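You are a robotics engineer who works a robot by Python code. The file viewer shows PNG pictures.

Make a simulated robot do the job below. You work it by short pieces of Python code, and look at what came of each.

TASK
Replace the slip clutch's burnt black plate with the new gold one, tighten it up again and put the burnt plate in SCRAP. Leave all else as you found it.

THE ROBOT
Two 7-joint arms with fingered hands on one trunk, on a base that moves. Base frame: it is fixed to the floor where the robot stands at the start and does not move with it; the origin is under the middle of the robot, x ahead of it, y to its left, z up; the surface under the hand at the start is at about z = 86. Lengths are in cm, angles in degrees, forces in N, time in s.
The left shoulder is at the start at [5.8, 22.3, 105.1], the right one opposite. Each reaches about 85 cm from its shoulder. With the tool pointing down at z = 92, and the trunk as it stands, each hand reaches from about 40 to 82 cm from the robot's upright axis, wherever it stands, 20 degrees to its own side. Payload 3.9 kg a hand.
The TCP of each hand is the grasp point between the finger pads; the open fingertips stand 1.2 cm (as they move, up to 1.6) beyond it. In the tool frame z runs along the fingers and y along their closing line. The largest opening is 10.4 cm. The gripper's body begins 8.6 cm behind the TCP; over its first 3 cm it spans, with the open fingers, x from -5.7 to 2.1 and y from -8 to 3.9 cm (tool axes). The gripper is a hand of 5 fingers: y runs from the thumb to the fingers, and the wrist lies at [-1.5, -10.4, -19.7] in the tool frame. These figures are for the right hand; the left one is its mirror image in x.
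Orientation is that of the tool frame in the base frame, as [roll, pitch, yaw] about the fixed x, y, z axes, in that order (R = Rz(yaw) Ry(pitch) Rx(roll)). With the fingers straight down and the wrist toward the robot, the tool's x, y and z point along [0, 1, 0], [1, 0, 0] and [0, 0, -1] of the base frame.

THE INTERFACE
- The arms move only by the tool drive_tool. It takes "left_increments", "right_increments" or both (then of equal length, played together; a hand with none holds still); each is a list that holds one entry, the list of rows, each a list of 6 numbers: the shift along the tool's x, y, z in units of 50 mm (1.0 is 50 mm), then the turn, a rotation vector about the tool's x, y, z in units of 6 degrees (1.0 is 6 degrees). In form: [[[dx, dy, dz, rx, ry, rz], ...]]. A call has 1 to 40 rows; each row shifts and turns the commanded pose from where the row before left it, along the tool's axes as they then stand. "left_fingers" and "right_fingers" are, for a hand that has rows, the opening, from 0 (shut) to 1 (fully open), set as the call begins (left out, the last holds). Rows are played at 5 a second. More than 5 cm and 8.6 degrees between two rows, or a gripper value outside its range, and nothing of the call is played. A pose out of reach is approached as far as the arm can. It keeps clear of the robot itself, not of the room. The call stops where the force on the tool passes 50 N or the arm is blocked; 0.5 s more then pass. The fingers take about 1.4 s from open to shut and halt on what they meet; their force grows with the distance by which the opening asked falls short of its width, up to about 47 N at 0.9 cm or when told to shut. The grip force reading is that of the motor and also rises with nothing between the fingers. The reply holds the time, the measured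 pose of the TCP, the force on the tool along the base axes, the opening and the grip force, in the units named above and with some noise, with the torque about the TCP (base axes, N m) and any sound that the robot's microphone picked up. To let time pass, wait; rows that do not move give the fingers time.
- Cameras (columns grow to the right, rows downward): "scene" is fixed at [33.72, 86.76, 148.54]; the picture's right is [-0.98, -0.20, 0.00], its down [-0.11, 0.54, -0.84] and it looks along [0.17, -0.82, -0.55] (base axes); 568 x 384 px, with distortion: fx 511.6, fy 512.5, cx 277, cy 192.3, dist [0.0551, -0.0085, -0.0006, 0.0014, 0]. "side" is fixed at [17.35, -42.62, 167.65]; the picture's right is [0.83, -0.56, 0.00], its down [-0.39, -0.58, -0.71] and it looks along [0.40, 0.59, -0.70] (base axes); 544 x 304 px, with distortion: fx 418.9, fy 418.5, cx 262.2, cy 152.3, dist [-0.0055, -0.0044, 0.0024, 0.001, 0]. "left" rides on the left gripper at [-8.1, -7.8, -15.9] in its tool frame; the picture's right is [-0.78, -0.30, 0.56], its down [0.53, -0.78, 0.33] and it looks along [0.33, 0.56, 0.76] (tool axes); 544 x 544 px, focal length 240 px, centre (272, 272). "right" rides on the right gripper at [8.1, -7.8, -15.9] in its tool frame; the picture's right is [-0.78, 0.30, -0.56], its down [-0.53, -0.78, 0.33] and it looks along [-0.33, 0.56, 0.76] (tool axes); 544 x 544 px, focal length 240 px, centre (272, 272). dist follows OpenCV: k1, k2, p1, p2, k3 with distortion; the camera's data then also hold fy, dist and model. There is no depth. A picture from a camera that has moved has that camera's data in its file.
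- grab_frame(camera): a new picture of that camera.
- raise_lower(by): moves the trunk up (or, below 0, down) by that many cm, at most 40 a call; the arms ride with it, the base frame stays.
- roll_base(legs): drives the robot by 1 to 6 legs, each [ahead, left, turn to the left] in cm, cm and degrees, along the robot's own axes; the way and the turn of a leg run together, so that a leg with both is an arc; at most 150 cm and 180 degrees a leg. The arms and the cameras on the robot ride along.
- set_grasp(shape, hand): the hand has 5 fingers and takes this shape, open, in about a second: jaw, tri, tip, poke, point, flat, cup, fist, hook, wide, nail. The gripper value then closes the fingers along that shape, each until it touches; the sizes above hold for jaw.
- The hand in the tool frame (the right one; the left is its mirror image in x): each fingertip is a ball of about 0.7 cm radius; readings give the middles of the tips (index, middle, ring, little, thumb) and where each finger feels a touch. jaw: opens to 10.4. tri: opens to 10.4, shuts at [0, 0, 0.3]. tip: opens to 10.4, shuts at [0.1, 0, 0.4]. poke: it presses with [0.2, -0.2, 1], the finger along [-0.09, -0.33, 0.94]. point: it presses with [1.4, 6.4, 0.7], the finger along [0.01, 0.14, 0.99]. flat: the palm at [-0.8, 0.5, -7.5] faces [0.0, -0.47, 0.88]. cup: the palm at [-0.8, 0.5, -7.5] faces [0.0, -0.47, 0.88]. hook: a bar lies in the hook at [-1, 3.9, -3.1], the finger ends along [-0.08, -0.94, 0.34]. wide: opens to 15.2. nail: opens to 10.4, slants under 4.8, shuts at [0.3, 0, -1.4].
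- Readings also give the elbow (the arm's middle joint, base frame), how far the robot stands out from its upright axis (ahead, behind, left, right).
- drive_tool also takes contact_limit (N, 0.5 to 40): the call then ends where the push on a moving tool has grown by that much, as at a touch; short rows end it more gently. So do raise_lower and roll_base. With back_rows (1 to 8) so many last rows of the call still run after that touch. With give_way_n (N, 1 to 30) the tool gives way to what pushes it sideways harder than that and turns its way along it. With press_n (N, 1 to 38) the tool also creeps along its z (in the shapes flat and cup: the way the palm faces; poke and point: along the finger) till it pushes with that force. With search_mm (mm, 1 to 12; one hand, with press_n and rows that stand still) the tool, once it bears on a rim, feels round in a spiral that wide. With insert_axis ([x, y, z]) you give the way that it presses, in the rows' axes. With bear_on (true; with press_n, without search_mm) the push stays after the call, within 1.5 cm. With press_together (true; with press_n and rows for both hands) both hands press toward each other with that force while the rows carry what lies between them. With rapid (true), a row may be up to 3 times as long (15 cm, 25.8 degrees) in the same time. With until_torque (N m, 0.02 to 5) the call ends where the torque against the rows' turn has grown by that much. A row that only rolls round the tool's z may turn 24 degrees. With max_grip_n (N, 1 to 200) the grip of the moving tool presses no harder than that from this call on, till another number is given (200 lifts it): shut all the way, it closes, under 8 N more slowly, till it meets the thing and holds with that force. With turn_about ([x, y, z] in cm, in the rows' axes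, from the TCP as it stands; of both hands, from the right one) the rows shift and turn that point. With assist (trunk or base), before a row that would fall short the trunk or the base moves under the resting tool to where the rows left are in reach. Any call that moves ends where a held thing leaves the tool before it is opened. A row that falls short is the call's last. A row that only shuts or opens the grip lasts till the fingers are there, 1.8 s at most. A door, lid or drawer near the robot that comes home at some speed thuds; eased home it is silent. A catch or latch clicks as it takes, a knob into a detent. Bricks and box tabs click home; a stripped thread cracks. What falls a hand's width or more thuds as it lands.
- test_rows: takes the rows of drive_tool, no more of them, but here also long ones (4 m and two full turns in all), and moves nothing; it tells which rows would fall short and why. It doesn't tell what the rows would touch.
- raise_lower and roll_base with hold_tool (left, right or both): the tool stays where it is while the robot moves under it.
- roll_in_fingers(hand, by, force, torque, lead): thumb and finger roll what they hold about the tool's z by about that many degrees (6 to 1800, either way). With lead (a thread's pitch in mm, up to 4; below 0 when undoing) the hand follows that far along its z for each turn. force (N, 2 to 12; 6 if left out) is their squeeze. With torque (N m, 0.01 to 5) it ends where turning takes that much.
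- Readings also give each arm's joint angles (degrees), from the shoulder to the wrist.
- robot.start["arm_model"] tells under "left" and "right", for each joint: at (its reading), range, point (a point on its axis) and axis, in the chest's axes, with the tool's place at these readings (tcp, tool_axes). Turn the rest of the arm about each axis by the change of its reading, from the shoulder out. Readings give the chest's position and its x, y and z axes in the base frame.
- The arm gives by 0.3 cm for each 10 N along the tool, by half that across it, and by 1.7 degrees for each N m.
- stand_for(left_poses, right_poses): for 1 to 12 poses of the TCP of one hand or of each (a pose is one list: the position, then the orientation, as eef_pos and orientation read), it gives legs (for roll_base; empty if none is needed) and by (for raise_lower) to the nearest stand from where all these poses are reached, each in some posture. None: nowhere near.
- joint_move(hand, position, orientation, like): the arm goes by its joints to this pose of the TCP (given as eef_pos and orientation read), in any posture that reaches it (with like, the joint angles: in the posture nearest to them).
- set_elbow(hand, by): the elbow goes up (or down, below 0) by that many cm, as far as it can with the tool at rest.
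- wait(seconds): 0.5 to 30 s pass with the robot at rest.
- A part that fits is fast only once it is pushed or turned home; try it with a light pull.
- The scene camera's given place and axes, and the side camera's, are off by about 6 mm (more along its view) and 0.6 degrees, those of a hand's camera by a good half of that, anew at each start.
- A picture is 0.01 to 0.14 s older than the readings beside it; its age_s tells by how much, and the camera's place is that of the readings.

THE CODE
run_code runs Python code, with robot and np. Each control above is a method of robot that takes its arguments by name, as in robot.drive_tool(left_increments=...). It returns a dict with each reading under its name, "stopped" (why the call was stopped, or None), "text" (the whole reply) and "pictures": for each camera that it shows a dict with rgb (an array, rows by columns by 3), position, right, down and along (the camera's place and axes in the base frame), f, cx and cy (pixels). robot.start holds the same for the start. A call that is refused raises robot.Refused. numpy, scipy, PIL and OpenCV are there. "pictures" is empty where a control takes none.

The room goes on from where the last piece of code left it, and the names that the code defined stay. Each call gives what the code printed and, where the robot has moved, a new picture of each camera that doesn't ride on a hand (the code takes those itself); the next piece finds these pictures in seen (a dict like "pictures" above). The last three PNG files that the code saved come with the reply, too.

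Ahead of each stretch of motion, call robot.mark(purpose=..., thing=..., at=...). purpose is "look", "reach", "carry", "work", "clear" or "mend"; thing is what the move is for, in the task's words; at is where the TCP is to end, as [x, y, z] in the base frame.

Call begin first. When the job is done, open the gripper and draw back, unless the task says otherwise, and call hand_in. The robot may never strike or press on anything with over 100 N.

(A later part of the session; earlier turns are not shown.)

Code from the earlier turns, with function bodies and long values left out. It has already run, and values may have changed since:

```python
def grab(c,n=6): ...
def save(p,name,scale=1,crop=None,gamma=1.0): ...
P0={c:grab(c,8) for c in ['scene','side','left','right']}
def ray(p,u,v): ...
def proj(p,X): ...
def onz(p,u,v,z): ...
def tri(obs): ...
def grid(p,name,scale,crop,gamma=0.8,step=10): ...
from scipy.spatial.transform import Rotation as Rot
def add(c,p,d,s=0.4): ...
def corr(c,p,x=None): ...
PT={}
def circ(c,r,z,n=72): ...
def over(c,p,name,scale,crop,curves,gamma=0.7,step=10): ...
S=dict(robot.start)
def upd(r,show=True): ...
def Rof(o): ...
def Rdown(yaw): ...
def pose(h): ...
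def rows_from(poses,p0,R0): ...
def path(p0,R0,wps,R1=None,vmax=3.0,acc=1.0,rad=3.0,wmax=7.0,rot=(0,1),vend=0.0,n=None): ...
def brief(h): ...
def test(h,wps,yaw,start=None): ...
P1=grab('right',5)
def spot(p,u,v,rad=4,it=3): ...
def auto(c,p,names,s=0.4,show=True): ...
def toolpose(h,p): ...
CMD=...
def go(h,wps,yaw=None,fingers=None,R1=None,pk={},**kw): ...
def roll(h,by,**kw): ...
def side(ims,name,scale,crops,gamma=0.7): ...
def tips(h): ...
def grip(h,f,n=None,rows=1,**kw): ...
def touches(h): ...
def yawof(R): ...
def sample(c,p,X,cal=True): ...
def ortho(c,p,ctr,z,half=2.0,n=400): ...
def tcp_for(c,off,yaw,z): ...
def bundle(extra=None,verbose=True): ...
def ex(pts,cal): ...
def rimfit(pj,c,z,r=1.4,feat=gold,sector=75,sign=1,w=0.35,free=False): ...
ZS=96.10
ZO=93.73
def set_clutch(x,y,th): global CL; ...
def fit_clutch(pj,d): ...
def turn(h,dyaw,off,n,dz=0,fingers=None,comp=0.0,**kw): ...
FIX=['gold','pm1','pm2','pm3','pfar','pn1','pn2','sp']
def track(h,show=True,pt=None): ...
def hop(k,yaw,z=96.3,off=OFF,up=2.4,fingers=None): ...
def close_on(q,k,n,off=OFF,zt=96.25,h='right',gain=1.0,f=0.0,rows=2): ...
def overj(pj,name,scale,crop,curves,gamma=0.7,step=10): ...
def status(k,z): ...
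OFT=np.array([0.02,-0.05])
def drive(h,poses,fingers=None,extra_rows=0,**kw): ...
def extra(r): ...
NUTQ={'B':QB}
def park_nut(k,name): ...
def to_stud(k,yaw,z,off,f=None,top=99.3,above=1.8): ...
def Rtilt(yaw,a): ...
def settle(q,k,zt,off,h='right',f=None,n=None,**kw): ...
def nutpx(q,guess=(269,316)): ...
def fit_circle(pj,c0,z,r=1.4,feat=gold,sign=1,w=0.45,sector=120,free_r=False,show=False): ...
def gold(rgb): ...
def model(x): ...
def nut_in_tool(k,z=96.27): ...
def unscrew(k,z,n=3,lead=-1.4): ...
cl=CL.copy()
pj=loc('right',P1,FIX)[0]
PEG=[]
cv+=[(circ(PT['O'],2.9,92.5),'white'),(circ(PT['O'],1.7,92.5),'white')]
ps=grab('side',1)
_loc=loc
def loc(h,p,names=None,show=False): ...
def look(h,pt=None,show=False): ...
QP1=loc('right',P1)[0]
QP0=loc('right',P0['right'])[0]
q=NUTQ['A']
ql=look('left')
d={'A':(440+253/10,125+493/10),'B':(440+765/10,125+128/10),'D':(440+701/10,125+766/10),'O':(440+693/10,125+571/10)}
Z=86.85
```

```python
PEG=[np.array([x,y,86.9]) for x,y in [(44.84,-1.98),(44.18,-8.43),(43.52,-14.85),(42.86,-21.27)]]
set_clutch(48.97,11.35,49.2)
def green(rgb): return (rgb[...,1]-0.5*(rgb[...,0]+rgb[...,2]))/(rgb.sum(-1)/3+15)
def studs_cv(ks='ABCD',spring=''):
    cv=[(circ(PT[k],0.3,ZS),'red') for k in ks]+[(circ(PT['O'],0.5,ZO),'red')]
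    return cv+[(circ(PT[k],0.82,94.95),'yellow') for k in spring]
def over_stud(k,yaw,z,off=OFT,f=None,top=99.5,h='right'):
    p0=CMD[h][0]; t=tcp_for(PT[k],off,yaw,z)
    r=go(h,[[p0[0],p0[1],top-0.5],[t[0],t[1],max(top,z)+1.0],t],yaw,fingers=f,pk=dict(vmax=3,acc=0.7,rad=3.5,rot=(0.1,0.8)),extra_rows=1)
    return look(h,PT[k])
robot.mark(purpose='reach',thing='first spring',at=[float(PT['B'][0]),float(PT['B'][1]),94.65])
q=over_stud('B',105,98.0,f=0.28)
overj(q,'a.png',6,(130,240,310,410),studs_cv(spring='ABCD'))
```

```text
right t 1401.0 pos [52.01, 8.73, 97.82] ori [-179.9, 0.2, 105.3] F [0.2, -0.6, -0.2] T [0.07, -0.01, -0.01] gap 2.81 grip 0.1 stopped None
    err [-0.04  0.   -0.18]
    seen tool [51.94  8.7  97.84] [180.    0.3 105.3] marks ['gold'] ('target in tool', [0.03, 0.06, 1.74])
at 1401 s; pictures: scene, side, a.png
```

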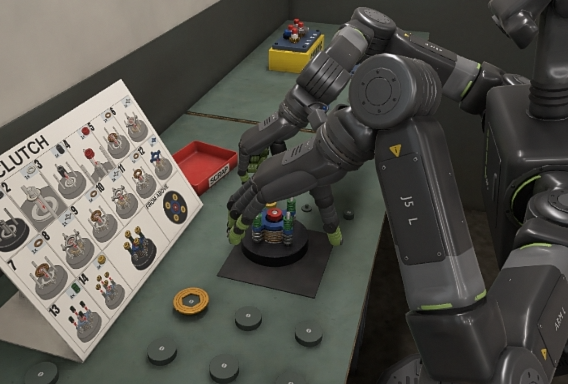

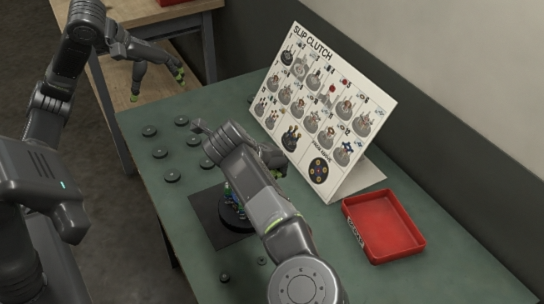

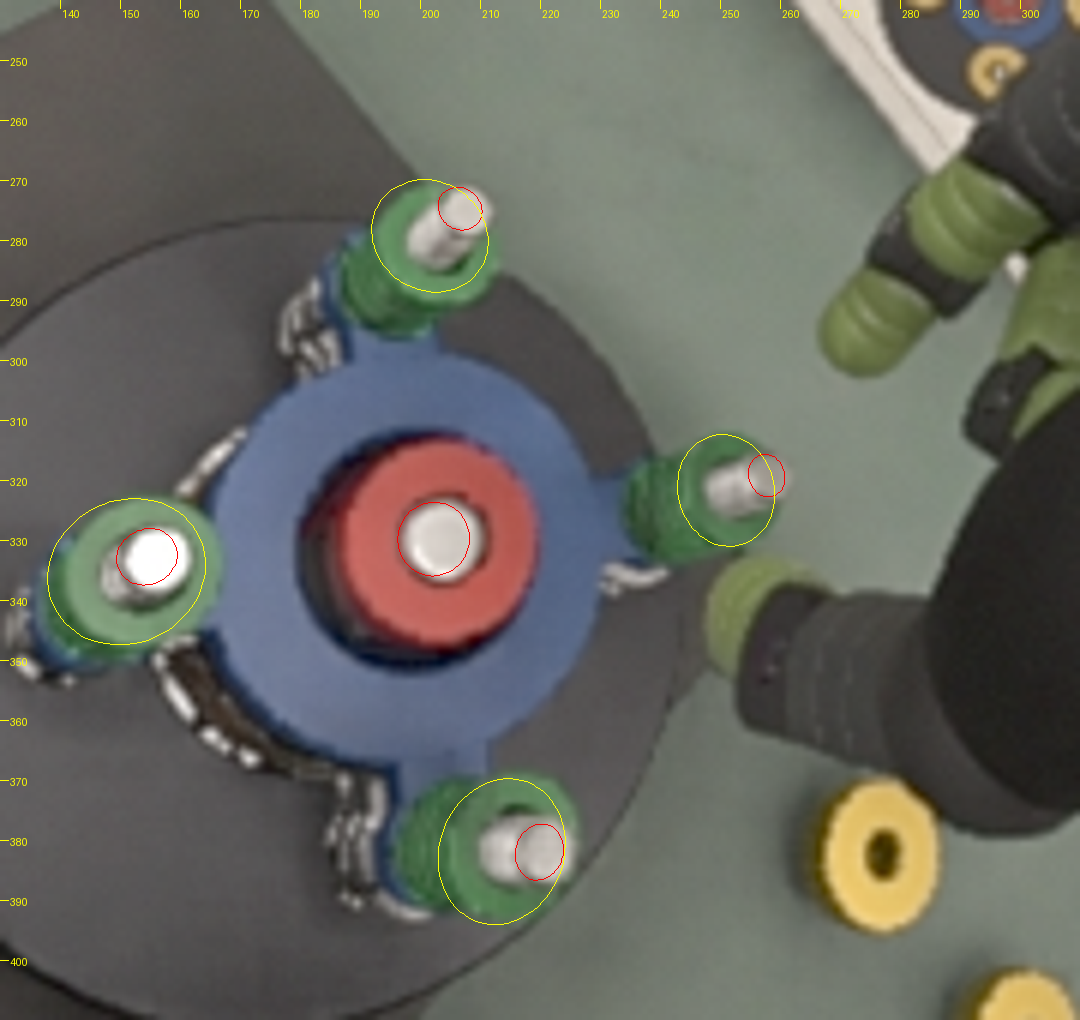

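```python
r=settle(q,PT['B']+[0.0,-0.05,0],94.68,OFT)
q=look('right',PT['B'])
r=grip('right',0.0,7,rows=1)
q=look('right',PT['B']); QG=q
overj(q,'a.png',8,(220,270,320,370),studs_cv('B',spring='B'))
```

```text
right t 1402.6 pos [52.12, 8.72, 94.64] ori [180.0, 0.2, 105.3] F [-0.4, 0.5, 0.2] T [0.02, -0.01, 0.01] gap 2.81 grip 0.0 stopped None
    err [-0.04  0.01 -0.2 ]
    seen tool [52.08  8.74 94.68] [179.9   0.3 105.3] marks ['gold'] ('target in tool', [0.01, -0.08, -1.42])
right t 1404.2 pos [52.1, 8.74, 94.63] ori [-179.9, 0.2, 105.4] F [0.1, 1.3, -1.1] T [-0.03, -0.01, 0.01] gap 1.05 grip 7.0 stopped None
    err [-0.06  0.03 -0.21]
    tips [0.12, 1.12, 0.38] [-0.02, -1.42, 0.31] touch ['right_touch: [[0.24, 0.65, 0.38], -, -, -, [-0.1, -0.9, 0.32]]'] ['right_mean force: [-0.07, 0.11, 0.22]']
    seen tool [52.08  8.77 94.68] [179.9   0.3 105.4] marks ['gold'] ('target in tool', [-0.02, -0.08, -1.42])
at 1404 s; pictures: scene, side, a.png
```

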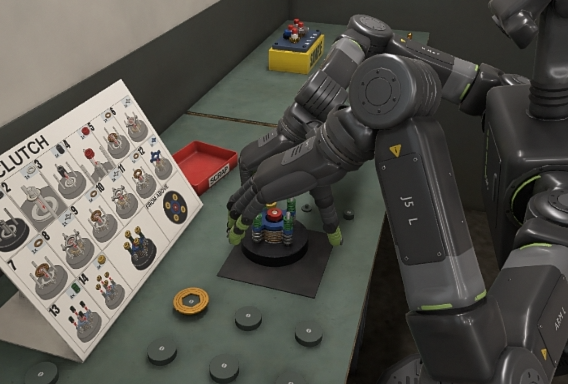

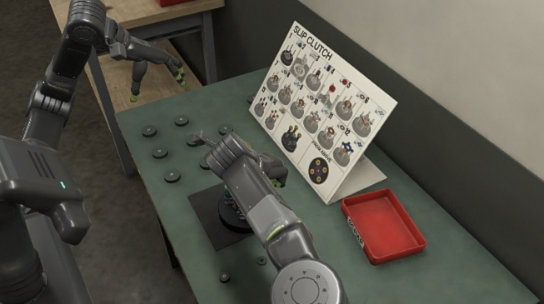

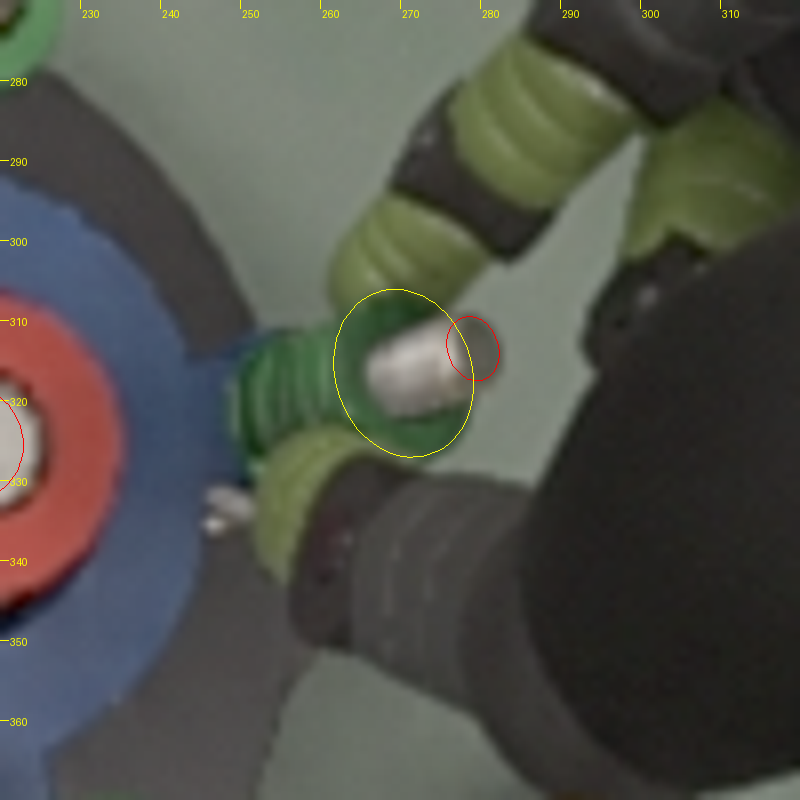

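```python
def lift_spring(i,name):
    p0=CMD['right'][0]
    robot.mark(purpose='carry',thing=name+' to its peg',at=[float(PEG[i][0]),float(PEG[i][1]),88.3])
    r=go('right',[p0+[0,0,4.3]],pk=dict(vmax=0.5,acc=0.3,vend=0.3),contact_limit=6)
    if r['stopped']: return None
    p0=CMD['right'][0]; t=tcp_for(PEG[i],(0.02,-0.12),105,89.9)
    r=go('right',[p0+[0,0,1.6],[t[0],t[1],99.0],t],105,pk=dict(vmax=3,acc=0.7,rad=3.0),extra_rows=1); tips('right')
    return look('right',PEG[i])
q=lift_spring(0,'first spring')
def toolcirc(q,c,r): 
    t=np.linspace(0,2*np.pi,73); return q['tp']+np.stack([c[0]+r*np.cos(t),c[1]+r*np.sin(t),np.full(73,c[2])],1)@q['tR'].T
cv=[(circ(PEG[0],0.34,86.9),'red'),(circ(PEG[0],1.1,86.15),'red'),(toolcirc(q,(0.02,-0.12,-0.3),0.83),'yellow'),(toolcirc(q,(0.02,-0.12,2.15),0.83),'yellow')]
overj(q,'a.png',10,(215,280,305,360),cv,gamma=0.6)
ps=grab('side',1); over('side',ps,'b.png',12,(230,225,300,285),cv)
ps=grab('scene',1); over('scene',ps,'c.png',14,(280,170,335,225),cv)
```

```text
right t 1406.6 pos [52.16, 8.83, 98.9] ori [-179.9, 0.2, 105.4] F [-0.1, 0.0, 0.0] T [0.0, -0.02, -0.01] gap 1.05 grip 7.5 stopped None
    err [-0.    0.12 -0.24]
right t 1409.4 pos [45.11, -1.92, 89.64] ori [-179.9, 0.2, 105.3] F [-0.6, 0.1, -0.3] T [0.02, 0.01, 0.0] gap 1.05 grip 6.7 stopped None
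    err [ 0.15  0.05 -0.26]
    tips [0.12, 1.12, 0.38] [0.05, -1.39, 0.31] touch ['right_touch: [[0.19, 0.65, 0.41], -, -, -, [-0.06, -0.77, 0.29]]'] []
    seen tool [44.97 -1.94 89.61] [180.    0.2 105.3] marks ['sp'] ('target in tool', [0.0, -0.14, 2.71])
at 1409 s; pictures: scene, side, a.png, b.png, c.png
```

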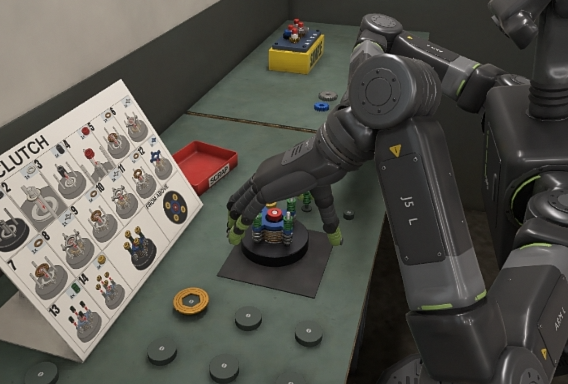

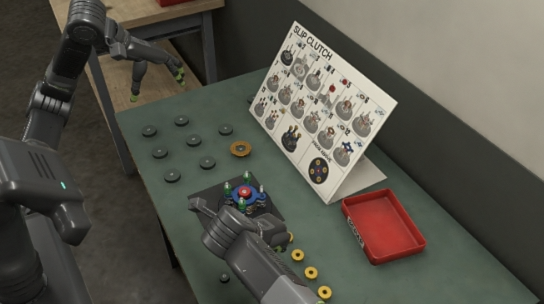

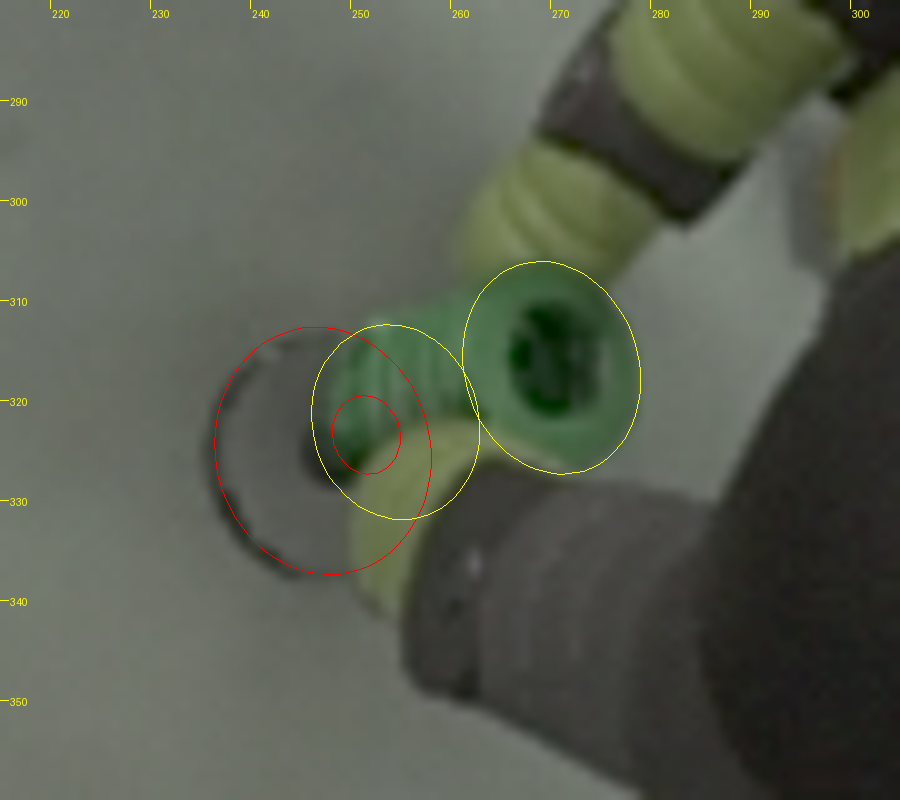

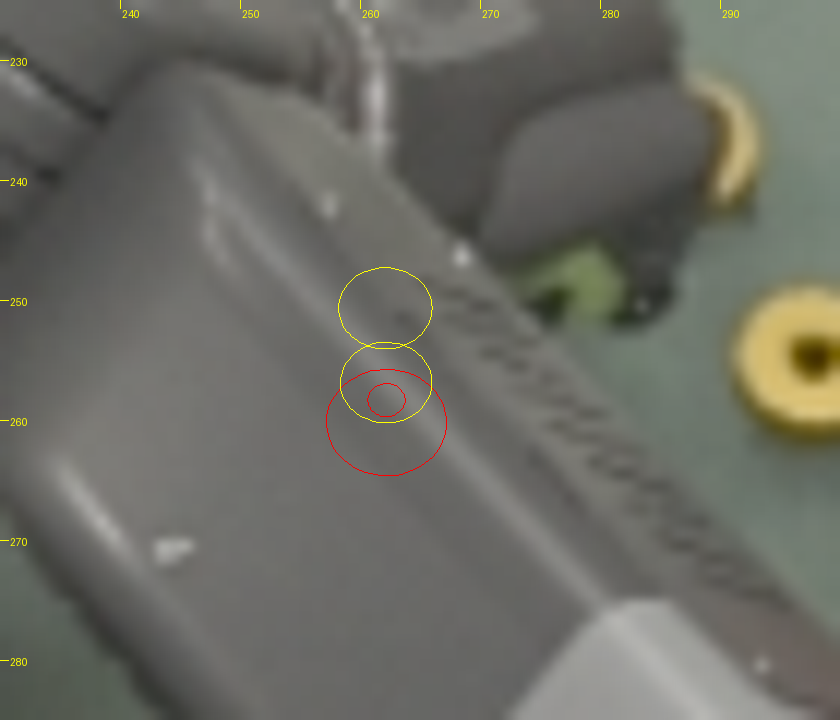

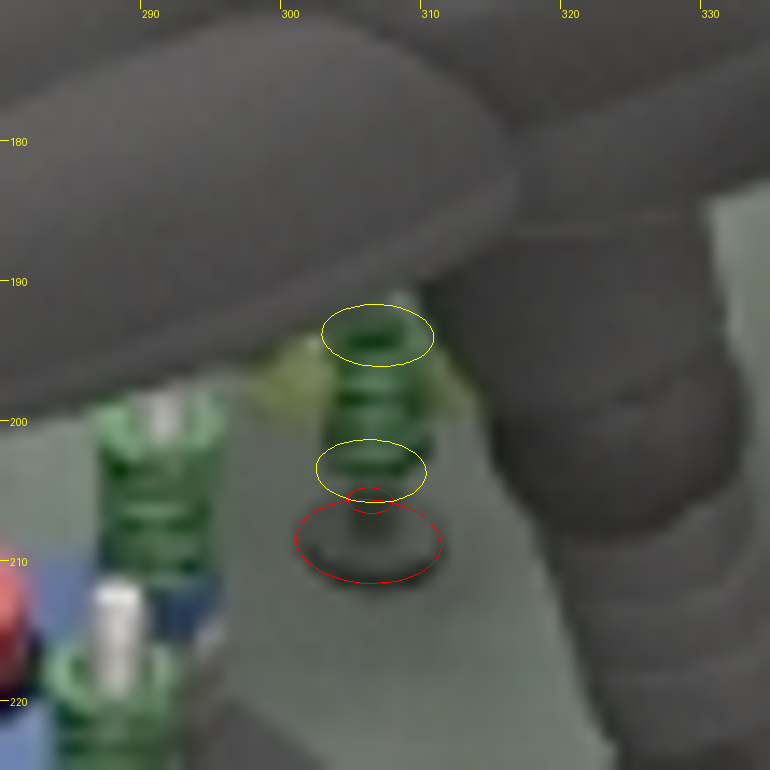

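```python
def seat_spring(i,name,q=None):
    p0,R0=CMD['right']; d=np.zeros(3)
    if q is not None:
        e=q['tR'].T@(PEG[i]-q['tp']); d=R0@np.array([e[0]-0.02,e[1]+0.12,0]); d[2]=0
        if np.linalg.norm(d)<0.06: d*=0
    zb=S['right_eef_pos'][2]-p0[2]
    r=go('right',[p0+d+[0,0,-0.3],[p0[0]+d[0],p0[1]+d[1],87.75-zb]],pk=dict(vmax=0.25,acc=0.25,rad=0.2),contact_limit=2.5); tips('right')
    if not r['stopped'] or S['right_eef_pos'][2]>88.5: print('not seated?'); return False
    robot.mark(purpose='clear',thing=name+' on its peg',at=[float(PEG[i][0]),float(PEG[i][1]),92.0])
    r=grip('right',0.28,rows=1); return True
ok=seat_spring(0,'first spring',q)
q=look('right',PEG[0])
cv=[(circ(PEG[0],0.83,88.55),'yellow'),(circ(PEG[0],1.1,86.15),'red'),(circ(PEG[0],0.83,86.15),'yellow')]
overj(q,'a.png',10,(215,280,305,360),cv,gamma=0.6)
```

```text
right t 1411.7 pos [44.9, -1.92, 88.19] ori [-179.9, 0.2, 105.3] F [-0.2, -0.2, 1.1] T [0.02, 0.01, 0.0] gap 1.05 grip 7.3 stopped stopped in row 9 (right hand): the force on the tool changed by as much as was asked; the commanded pose now lies on the row's line, as far along as the tool got
    tips [0.12, 1.12, 0.38] [0.05, -1.39, 0.31] touch ['right_touch: [[0.24, 0.59, 0.36], -, -, -, [0.11, -0.9, 0.27]]'] []
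right t 1413.4 pos [44.91, -1.92, 88.16] ori [-179.9, 0.2, 105.4] F [0.1, -0.6, 0.0] T [0.04, -0.02, -0.01] gap 2.79 grip 0.0 stopped None
    err [-0.05  0.05 -0.03]
    tips [0.04, 2.1, 0.46] [0.07, -2.32, 0.29] touch [] ['right_mean force: [-0.01, 0.01, 0.18]']
    seen tool [44.89 -1.96 88.06] [179.9   0.3 105.2] marks ['sp'] ('target in tool', [0.0, -0.06, 1.16])
at 1413 s; pictures: scene, side, a.png
```

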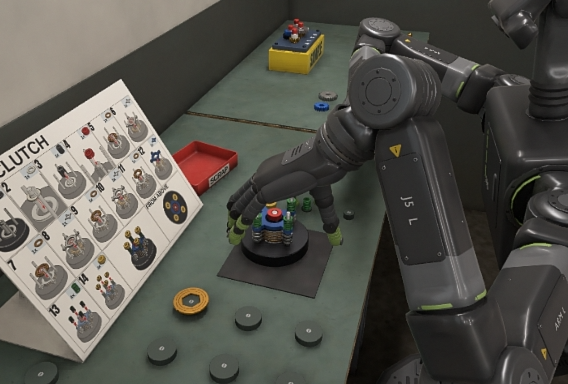

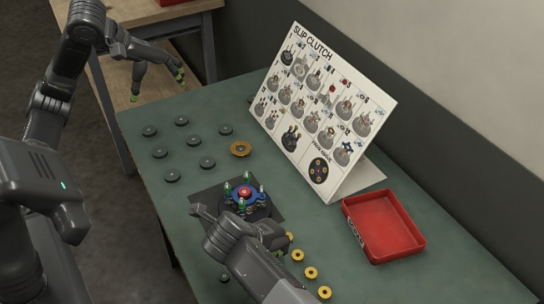

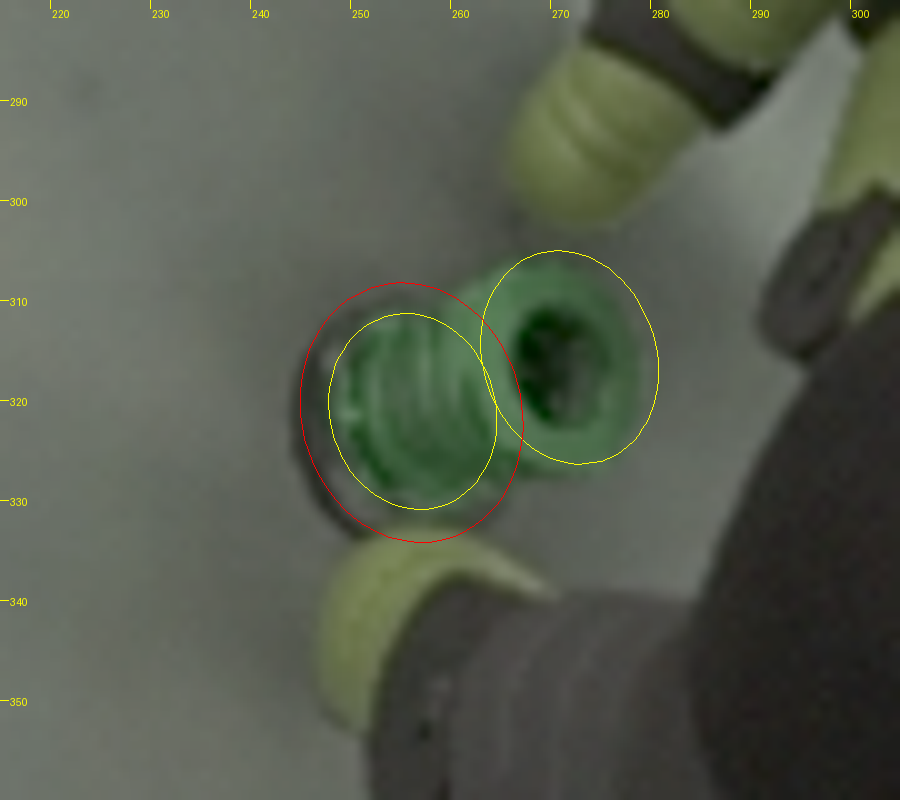

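```python
def move_spring(k,i,name):
    robot.mark(purpose='reach',thing=name,at=[float(PT[k][0]),float(PT[k][1]),94.65])
    q=over_stud(k,105,98.0,f=0.28)
    overj(q,'a.png',5,(170,240,350,410),studs_cv(spring=k))
    r=settle(q,PT[k]+[0.0,-0.04,0],94.68,OFT)
    q=look('right',PT[k]); e=q['tR'].T@(PT[k]-q['tp'])
    if abs(e[0])>0.16 or abs(e[1]+0.05)>0.25:
        r=close_on(q,k,7,off=OFT,zt=94.68,f=0.0,rows=1)
    else: r=grip('right',0.0,7,rows=1)
    if not(0.7<S['right_finger_gap']<1.5): print('grip?'); return False
    q=lift_spring(i,name)
    if q is None: return False
    cv=[(circ(PEG[i],0.34,86.9),'red'),(circ(PEG[i],1.1,86.15),'red'),(toolcirc(q,(0.02,-0.12,-0.3),0.83),'yellow'),(toolcirc(q,(0.02,-0.12,2.0),0.83),'yellow')]
    overj(q,'b.png',8,(215,280,305,360),cv,gamma=0.6)
    ok=seat_spring(i,name,q)
    q=look('right',PEG[i])
    overj(q,'c.png',8,(215,280,305,360),[(circ(PEG[i],0.83,88.4),'yellow'),(circ(PEG[i],1.1,86.15),'red')],gamma=0.6)
    return ok
ok=move_spring('C',1,'second spring')
```

```text
right t 1416.3 pos [46.4, 8.27, 97.97] ori [-179.9, 0.2, 105.3] F [-0.4, -0.7, -0.7] T [0.02, 0.02, -0.05] gap 2.79 grip 0.0 stopped None
    err [-0.01 -0.05 -0.03]
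    seen tool [46.4   8.34 97.82] [1.799e+02 1.000e-01 1.053e+02] marks ['gold', 'pm1', 'pfar'] ('target in tool', [-0.01, -0.05, 1.72])
right t 1417.7 pos [46.42, 8.31, 94.9] ori [-179.9, 0.2, 105.3] F [0.5, 0.0, -0.1] T [-0.03, 0.0, 0.01] gap 2.79 grip 0.0 stopped None
    err [-0.    0.06  0.04]
    seen tool [46.31  8.25 94.9 ] [179.9   0.2 105.3] marks ['gold', 'pfar'] ('target in tool', [0.05, 0.07, -1.2])
right t 1419.3 pos [46.46, 8.17, 94.98] ori [180.0, 0.2, 105.3] F [1.7, 0.2, -0.8] T [0.0, -0.01, 0.0] gap 0.77 grip 6.9 stopped None
    err [ 0.04 -0.08  0.12]
    tips [0.1, 1.17, 0.51] [0.09, -1.44, 0.3] touch ['right_touch: [[0.07, 0.58, 0.5], -, -, -, [0.04, -0.88, 0.35]]'] ['right_mean force: [0.77, 0.17, -0.13]']
right t 1421.7 pos [46.55, 8.34, 99.23] ori [180.0, 0.2, 105.4] F [0.4, -0.8, -0.6] T [0.04, -0.01, 0.02] gap 0.86 grip 6.9 stopped None
    err [0.13 0.09 0.07]
right t 1424.7 pos [44.3, -8.45, 89.94] ori [180.0, 0.2, 105.4] F [-0.2, 0.5, -0.9] T [-0.03, 0.02, 0.0] gap 0.84 grip 6.7 stopped None
    err [-0.   -0.03  0.04]
    tips [0.18, 0.96, 0.47] [0.09, -1.41, 0.31] touch ['right_touch: [[0.27, 0.61, 0.49], -, -, -, [0.11, -0.89, 0.29]]'] []
    seen tool [44.27 -8.41 89.98] [179.9   0.2 105.4] marks [] ('target in tool', [0.01, -0.1, 3.08])
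right t 1427.0 pos [44.31, -8.59, 88.47] ori [-179.9, 0.2, 105.3] F [0.0, -0.4, 0.6] T [0.0, 0.01, -0.02] gap 0.87 grip 7.0 stopped stopped in row 9 (right hand): the force on the tool changed by as much as was asked; the commanded pose now lies on the row's line, as far along as the tool got
    tips [0.18, 0.96, 0.47] [0.12, -1.51, 0.3] touch ['right_touch: [[0.18, 0.62, 0.53], -, -, -, [0.15, -0.87, 0.36]]'] []
right t 1428.7 pos [44.34, -8.59, 88.49] ori [-179.9, 0.2, 105.3] F [1.1, -0.4, -1.1] T [-0.02, -0.02, -0.02] gap 2.93 grip 0.1 stopped None
    err [ 0.04 -0.17  0.02]
    tips [0.01, 2.15, 0.41] [-0.03, -2.31, 0.28] touch [] ['right_mean force: [-0.1, -0.27, 0.19]']
    seen tool [44.24 -8.46 88.45] [179.9   0.2 105.2] marks ['sp'] ('target in tool', [0.06, -0.05, 1.55])
at 1429 s; pictures: scene, side, a.png, b.png, c.png
```

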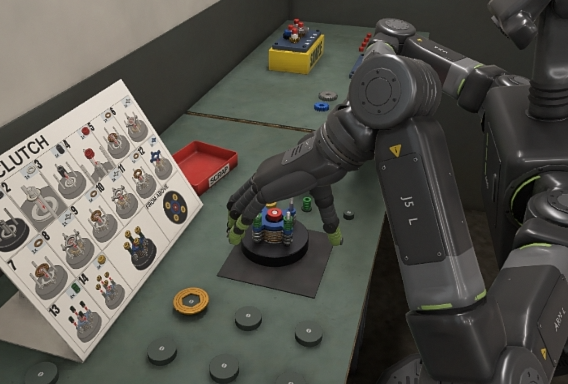

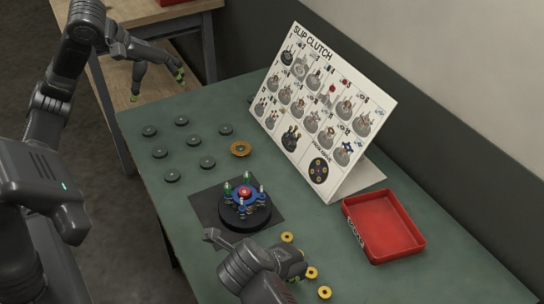

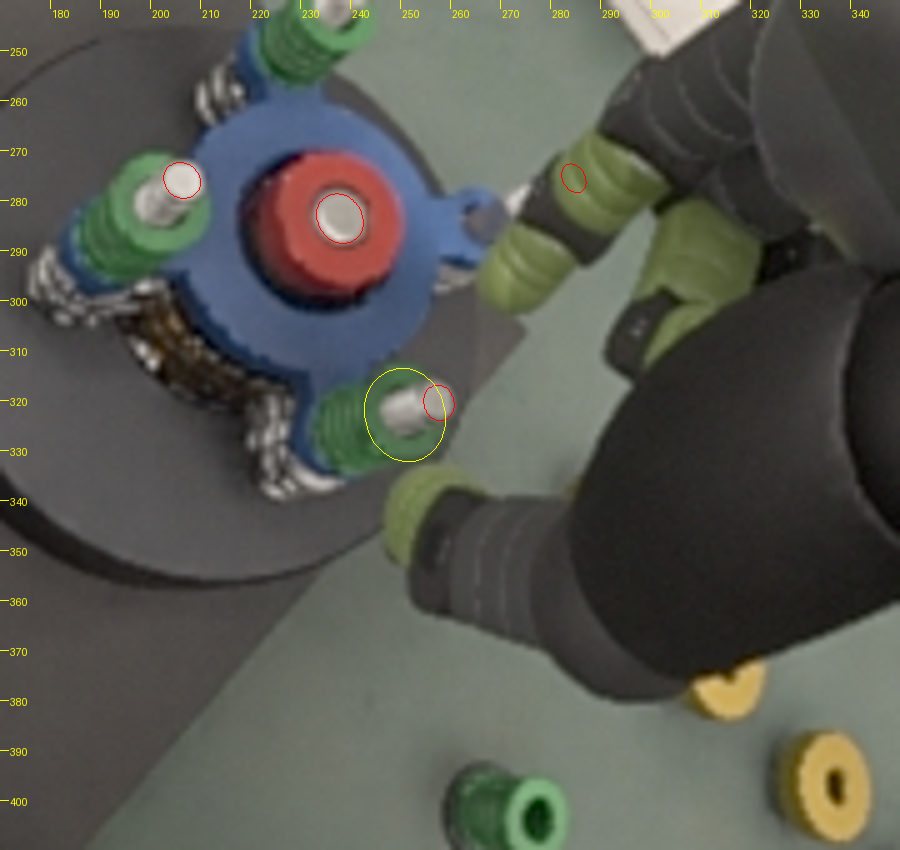

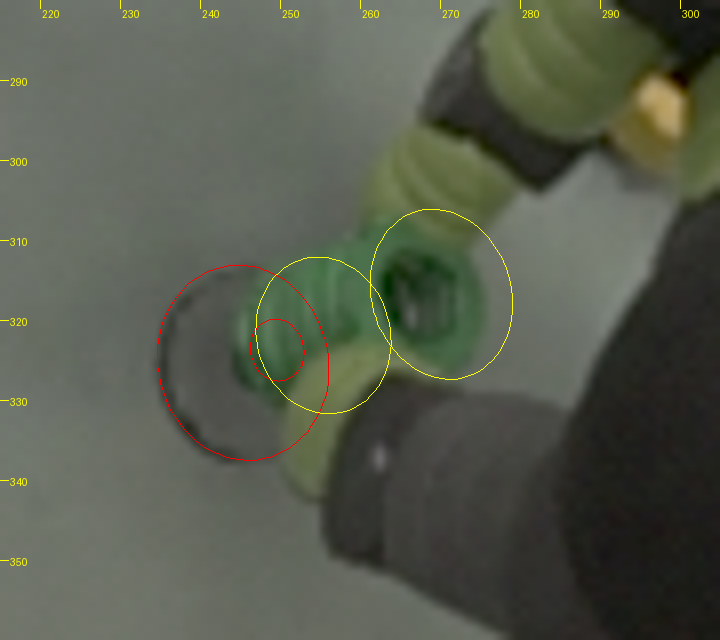

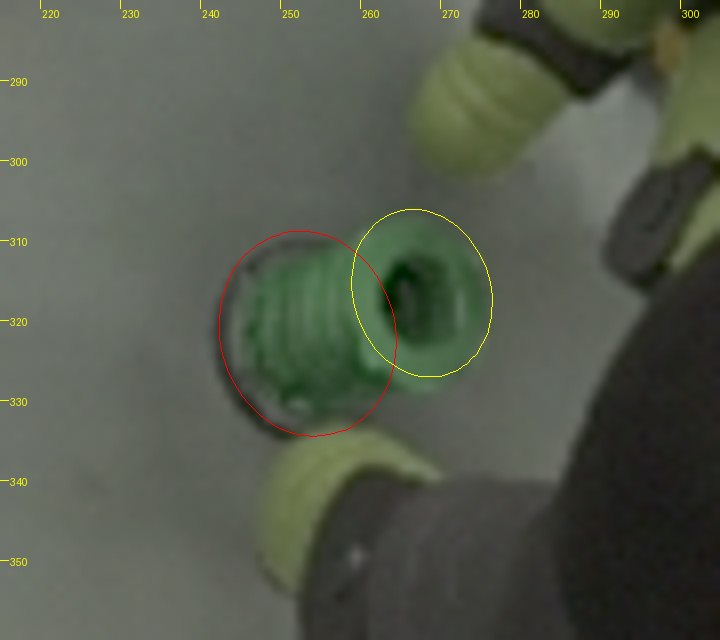

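```python
def move_spring(k,i,name,zg=94.5):
    robot.mark(purpose='reach',thing=name,at=[float(PT[k][0]),float(PT[k][1]),zg])
    q=over_stud(k,105,98.0,f=0.28)
    r=settle(q,PT[k]+[0.0,-0.02,0],zg,OFT)
    q=look('right',PT[k]); e=q['tR'].T@(PT[k]-q['tp'])
    if abs(e[0])>0.16 or abs(e[1]+0.05)>0.25:
        r=close_on(q,k,7,off=OFT,zt=q['tp'][2],f=0.0,rows=1)
    else: r=grip('right',0.0,7,rows=1)
    if not(0.6<S['right_finger_gap']<1.5): print('grip?'); return False
    q=lift_spring(i,name)
    if q is None: return False
    ok=seat_spring(i,name,q)
    q=look('right',PEG[i])
    overj(q,'c%d.png'%i,8,(215,280,305,360),[(circ(PEG[i],0.83,88.4),'yellow'),(circ(PEG[i],1.1,86.15),'red')],gamma=0.6)
    return ok
ok=move_spring('D',2,'third spring')
if ok: ok=move_spring('A',3,'fourth spring')
q=look('right'); overj(q,'a.png',2,(0,0,544,544),[],step=50)
```

```text
right t 1432.4 pos [45.91, 13.93, 97.88] ori [-179.9, 0.2, 105.4] F [0.7, 0.3, 0.7] T [0.02, 0.02, 0.0] gap 2.91 grip 0.0 stopped None
    err [-0.09 -0.03 -0.12]
    seen tool [45.83 13.97 97.88] [179.9   0.3 105.4] marks ['gold', 'pm1', 'pfar'] ('target in tool', [-0.03, 0.11, 1.78])
right t 1433.9 pos [46.01, 13.69, 94.5] ori [180.0, 0.2, 105.4] F [-0.5, -0.6, 0.9] T [-0.03, 0.03, 0.01] gap 2.91 grip 0.1 stopped None
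    err [-0.15 -0.23 -0.12]
    seen tool [45.98 13.84 94.46] [179.9   0.2 105.4] marks ['gold', 'pm1', 'pfar'] ('target in tool', [0.12, -0.0, -1.64])
right t 1435.4 pos [46.04, 13.69, 94.51] ori [180.0, 0.2, 105.3] F [1.3, 0.5, 0.4] T [0.03, -0.02, -0.03] gap 0.95 grip 6.4 stopped None
    err [-0.12 -0.23 -0.11]
    tips [0.07, 1.09, 0.51] [-0.04, -1.37, 0.29] touch ['right_touch: [[0.11, 0.7, 0.36], -, -, -, [-0.1, -0.75, 0.3]]'] ['right_mean force: [0.41, -0.02, 0.05]']
right t 1437.8 pos [46.17, 13.86, 98.84] ori [-179.9, 0.2, 105.3] F [-0.3, -0.2, -0.3] T [0.02, 0.03, 0.01] gap 1.01 grip 6.4 stopped None
    err [ 0.01 -0.06 -0.08]
right t 1441.7 pos [43.85, -14.88, 89.69] ori [-179.9, 0.2, 105.3] F [-0.1, 0.3, -0.4] T [0.04, -0.01, 0.02] gap 1.02 grip 6.6 stopped None
    err [ 0.21 -0.04 -0.21]
    tips [0.03, 1.12, 0.4] [-0.04, -1.37, 0.29] touch ['right_touch: [[0.17, 0.49, 0.35], -, -, -, [0.04, -0.78, 0.26]]'] []
    seen tool [ 43.86 -14.83  89.71] [180.    0.3 105.2] marks [] ('target in tool', [0.08, -0.34, 2.81])
right t 1443.6 pos [43.48, -14.84, 88.95] ori [-179.9, 0.2, 105.4] F [0.7, -0.1, -0.7] T [0.01, -0.01, -0.02] gap 1.04 grip 6.3 stopped stopped in row 7 (right hand): the force on the tool changed by as much as was asked; the commanded pose now lies on the row's line, as far along as the tool got
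    tips [0.03, 1.12, 0.4] [-0.04, -1.37, 0.29] touch ['right_touch: [[0.19, 0.63, 0.35], -, -, -, [0.01, -0.81, 0.32]]'] []
not seated?
    seen tool [ 43.5  -14.72  88.88] [179.9   0.2 105.4] marks [] ('target in tool', [-0.13, -0.02, 1.98])
    seen tool [ 43.5  -14.72  88.88] [179.9   0.2 105.4] marks []
at 1444 s; pictures: scene, side, c2.png, a.png
```

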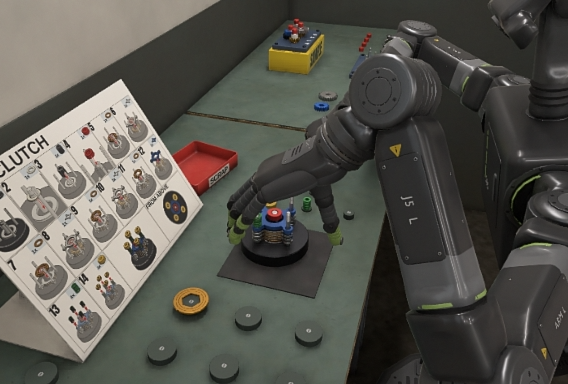

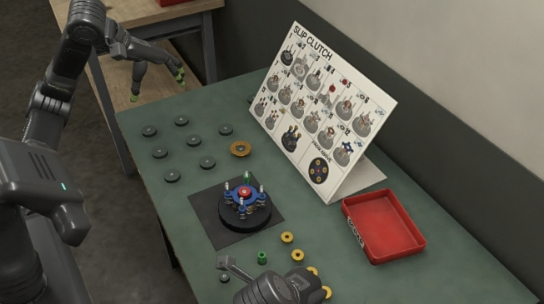

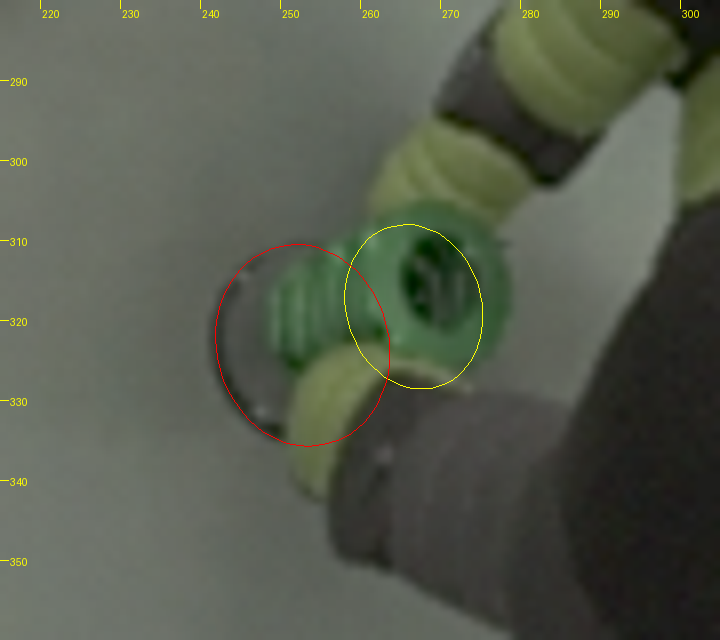

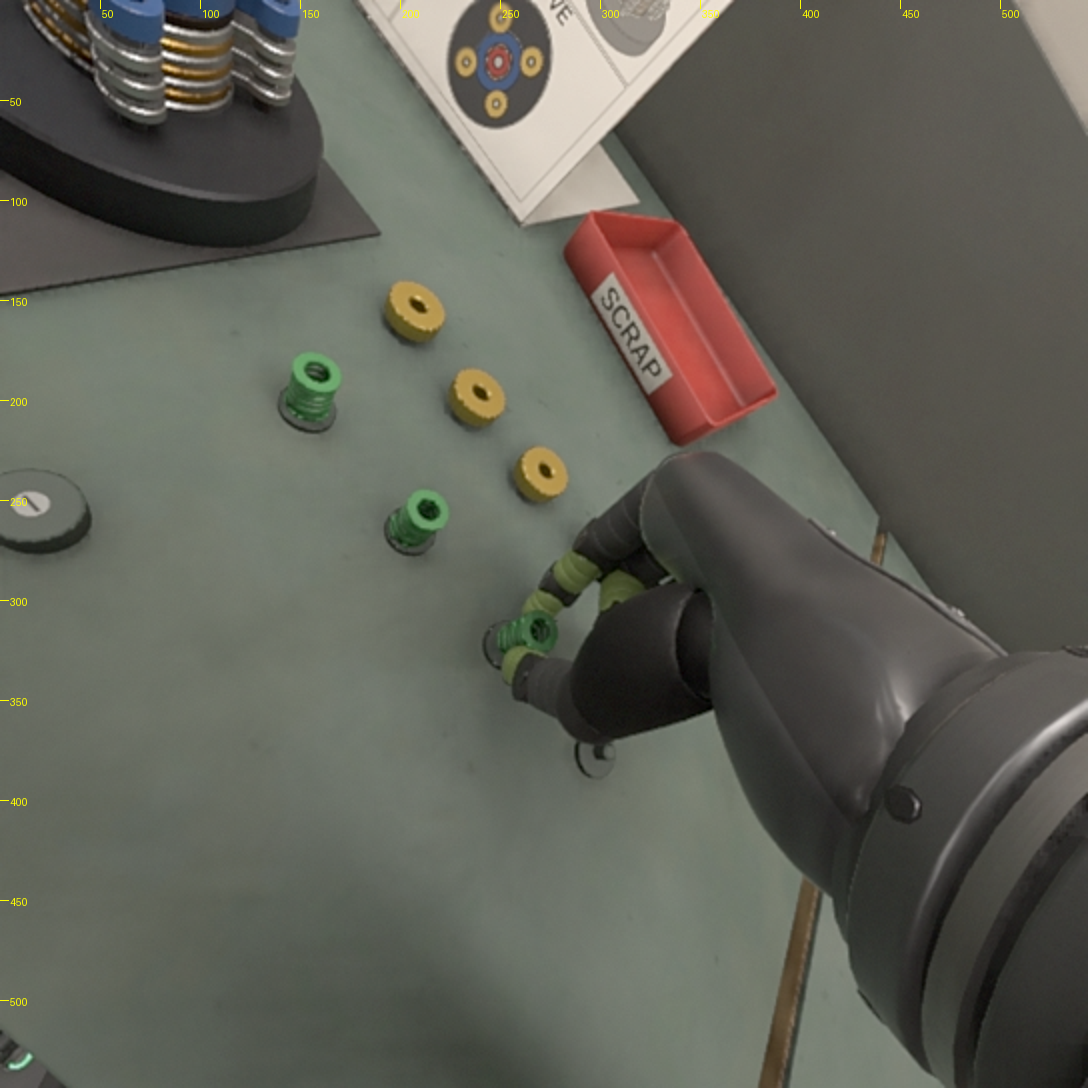

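```python
def intool(q,u,v,zt):
    o,r=ray(q,u,v); o=q['tR'].T@(o-q['tp']); r=q['tR'].T@r; return o+r*(zt-o[2])/r[2]
def hole(q,u,v,rad=6.5):
    a=q['rgb'].astype(float); g=a[...,1]; yy,xx=np.mgrid[0:544,0:544]
    for _ in range(5):
        rr=np.hypot(xx+.5-u,yy+.5-v); m=rr<=rad; hi=np.median(g[(rr>rad)&(rr<rad+1.5)]); lo=np.percentile(g[m],15)
        w=np.clip((hi-0.2*(hi-lo)-g)/(0.3*(hi-lo)),0,1)*m; u,v=(w*(xx+.5)).sum()/w.sum(),(w*(yy+.5)).sum()/w.sum()
    return u,v
u,v=hole(q,269.7,315.3); s_=intool(q,u,v,-0.45); print(u,v,s_)
save(q,'a.png',6,(0,0,170,130),0.8)
e=q['tR'].T@(PEG[2]-q['tp']); p0,R0=CMD['right']; d=R0@np.array([e[0]-s_[0],e[1]-s_[1],0]); d[2]=0; print(d)
robot.mark(purpose='mend',thing='third spring: centre it on its peg',at=[float(PEG[2][0]),float(PEG[2][1]),88.0])
r=go('right',[p0+d+[0,0,0.1]],pk=dict(n=2))
ok=seat_spring(2,'third spring')
q=look('right',PEG[2])
overj(q,'c.png',8,(215,280,305,360),[(circ(PEG[2],0.83,88.4),'yellow'),(circ(PEG[2],1.1,86.15),'red')],gamma=0.6)
```

```text
270.33879048130257 315.202451243514 [ 0.13884272 -0.08971079 -0.45      ]
[ 0.13778019 -0.23648628  0.        ]
right t 1444.3 pos [43.52, -15.24, 88.94] ori [180.0, 0.2, 105.4] F [0.3, -0.5, 0.2] T [0.0, -0.01, -0.01] gap 1.04 grip 7.1 stopped None
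    err [-0.03 -0.17 -0.11]
right t 1446.2 pos [43.7, -15.22, 88.04] ori [180.0, 0.2, 105.4] F [-0.2, 1.1, 1.1] T [0.02, -0.03, -0.01] gap 1.05 grip 6.9 stopped stopped in row 6 (right hand): the force on the tool changed by as much as was asked; the commanded pose now lies on the row's line, as far along as the tool got
    tips [0.03, 1.12, 0.4] [-0.04, -1.37, 0.29] touch ['right_touch: [[0.13, 0.57, 0.39], -, -, -, [0.0, -0.95, 0.19]]'] []
right t 1447.9 pos [43.68, -15.23, 88.0] ori [-179.9, 0.2, 105.4] F [-0.8, -1.0, 0.1] T [-0.02, 0.0, 0.0] gap 2.77 grip 0.0 stopped None
    err [ 0.13 -0.16 -0.04]
    tips [-0.01, 2.15, 0.41] [0.05, -2.32, 0.29] touch [] ['right_mean force: [-0.11, 0.19, 0.35]']
    seen tool [ 43.51 -15.1   88.05] [179.9   0.2 105.4] marks [] ('target in tool', [0.24, 0.07, 1.15])
at 1448 s; pictures: scene, side, a.png, c.png
```

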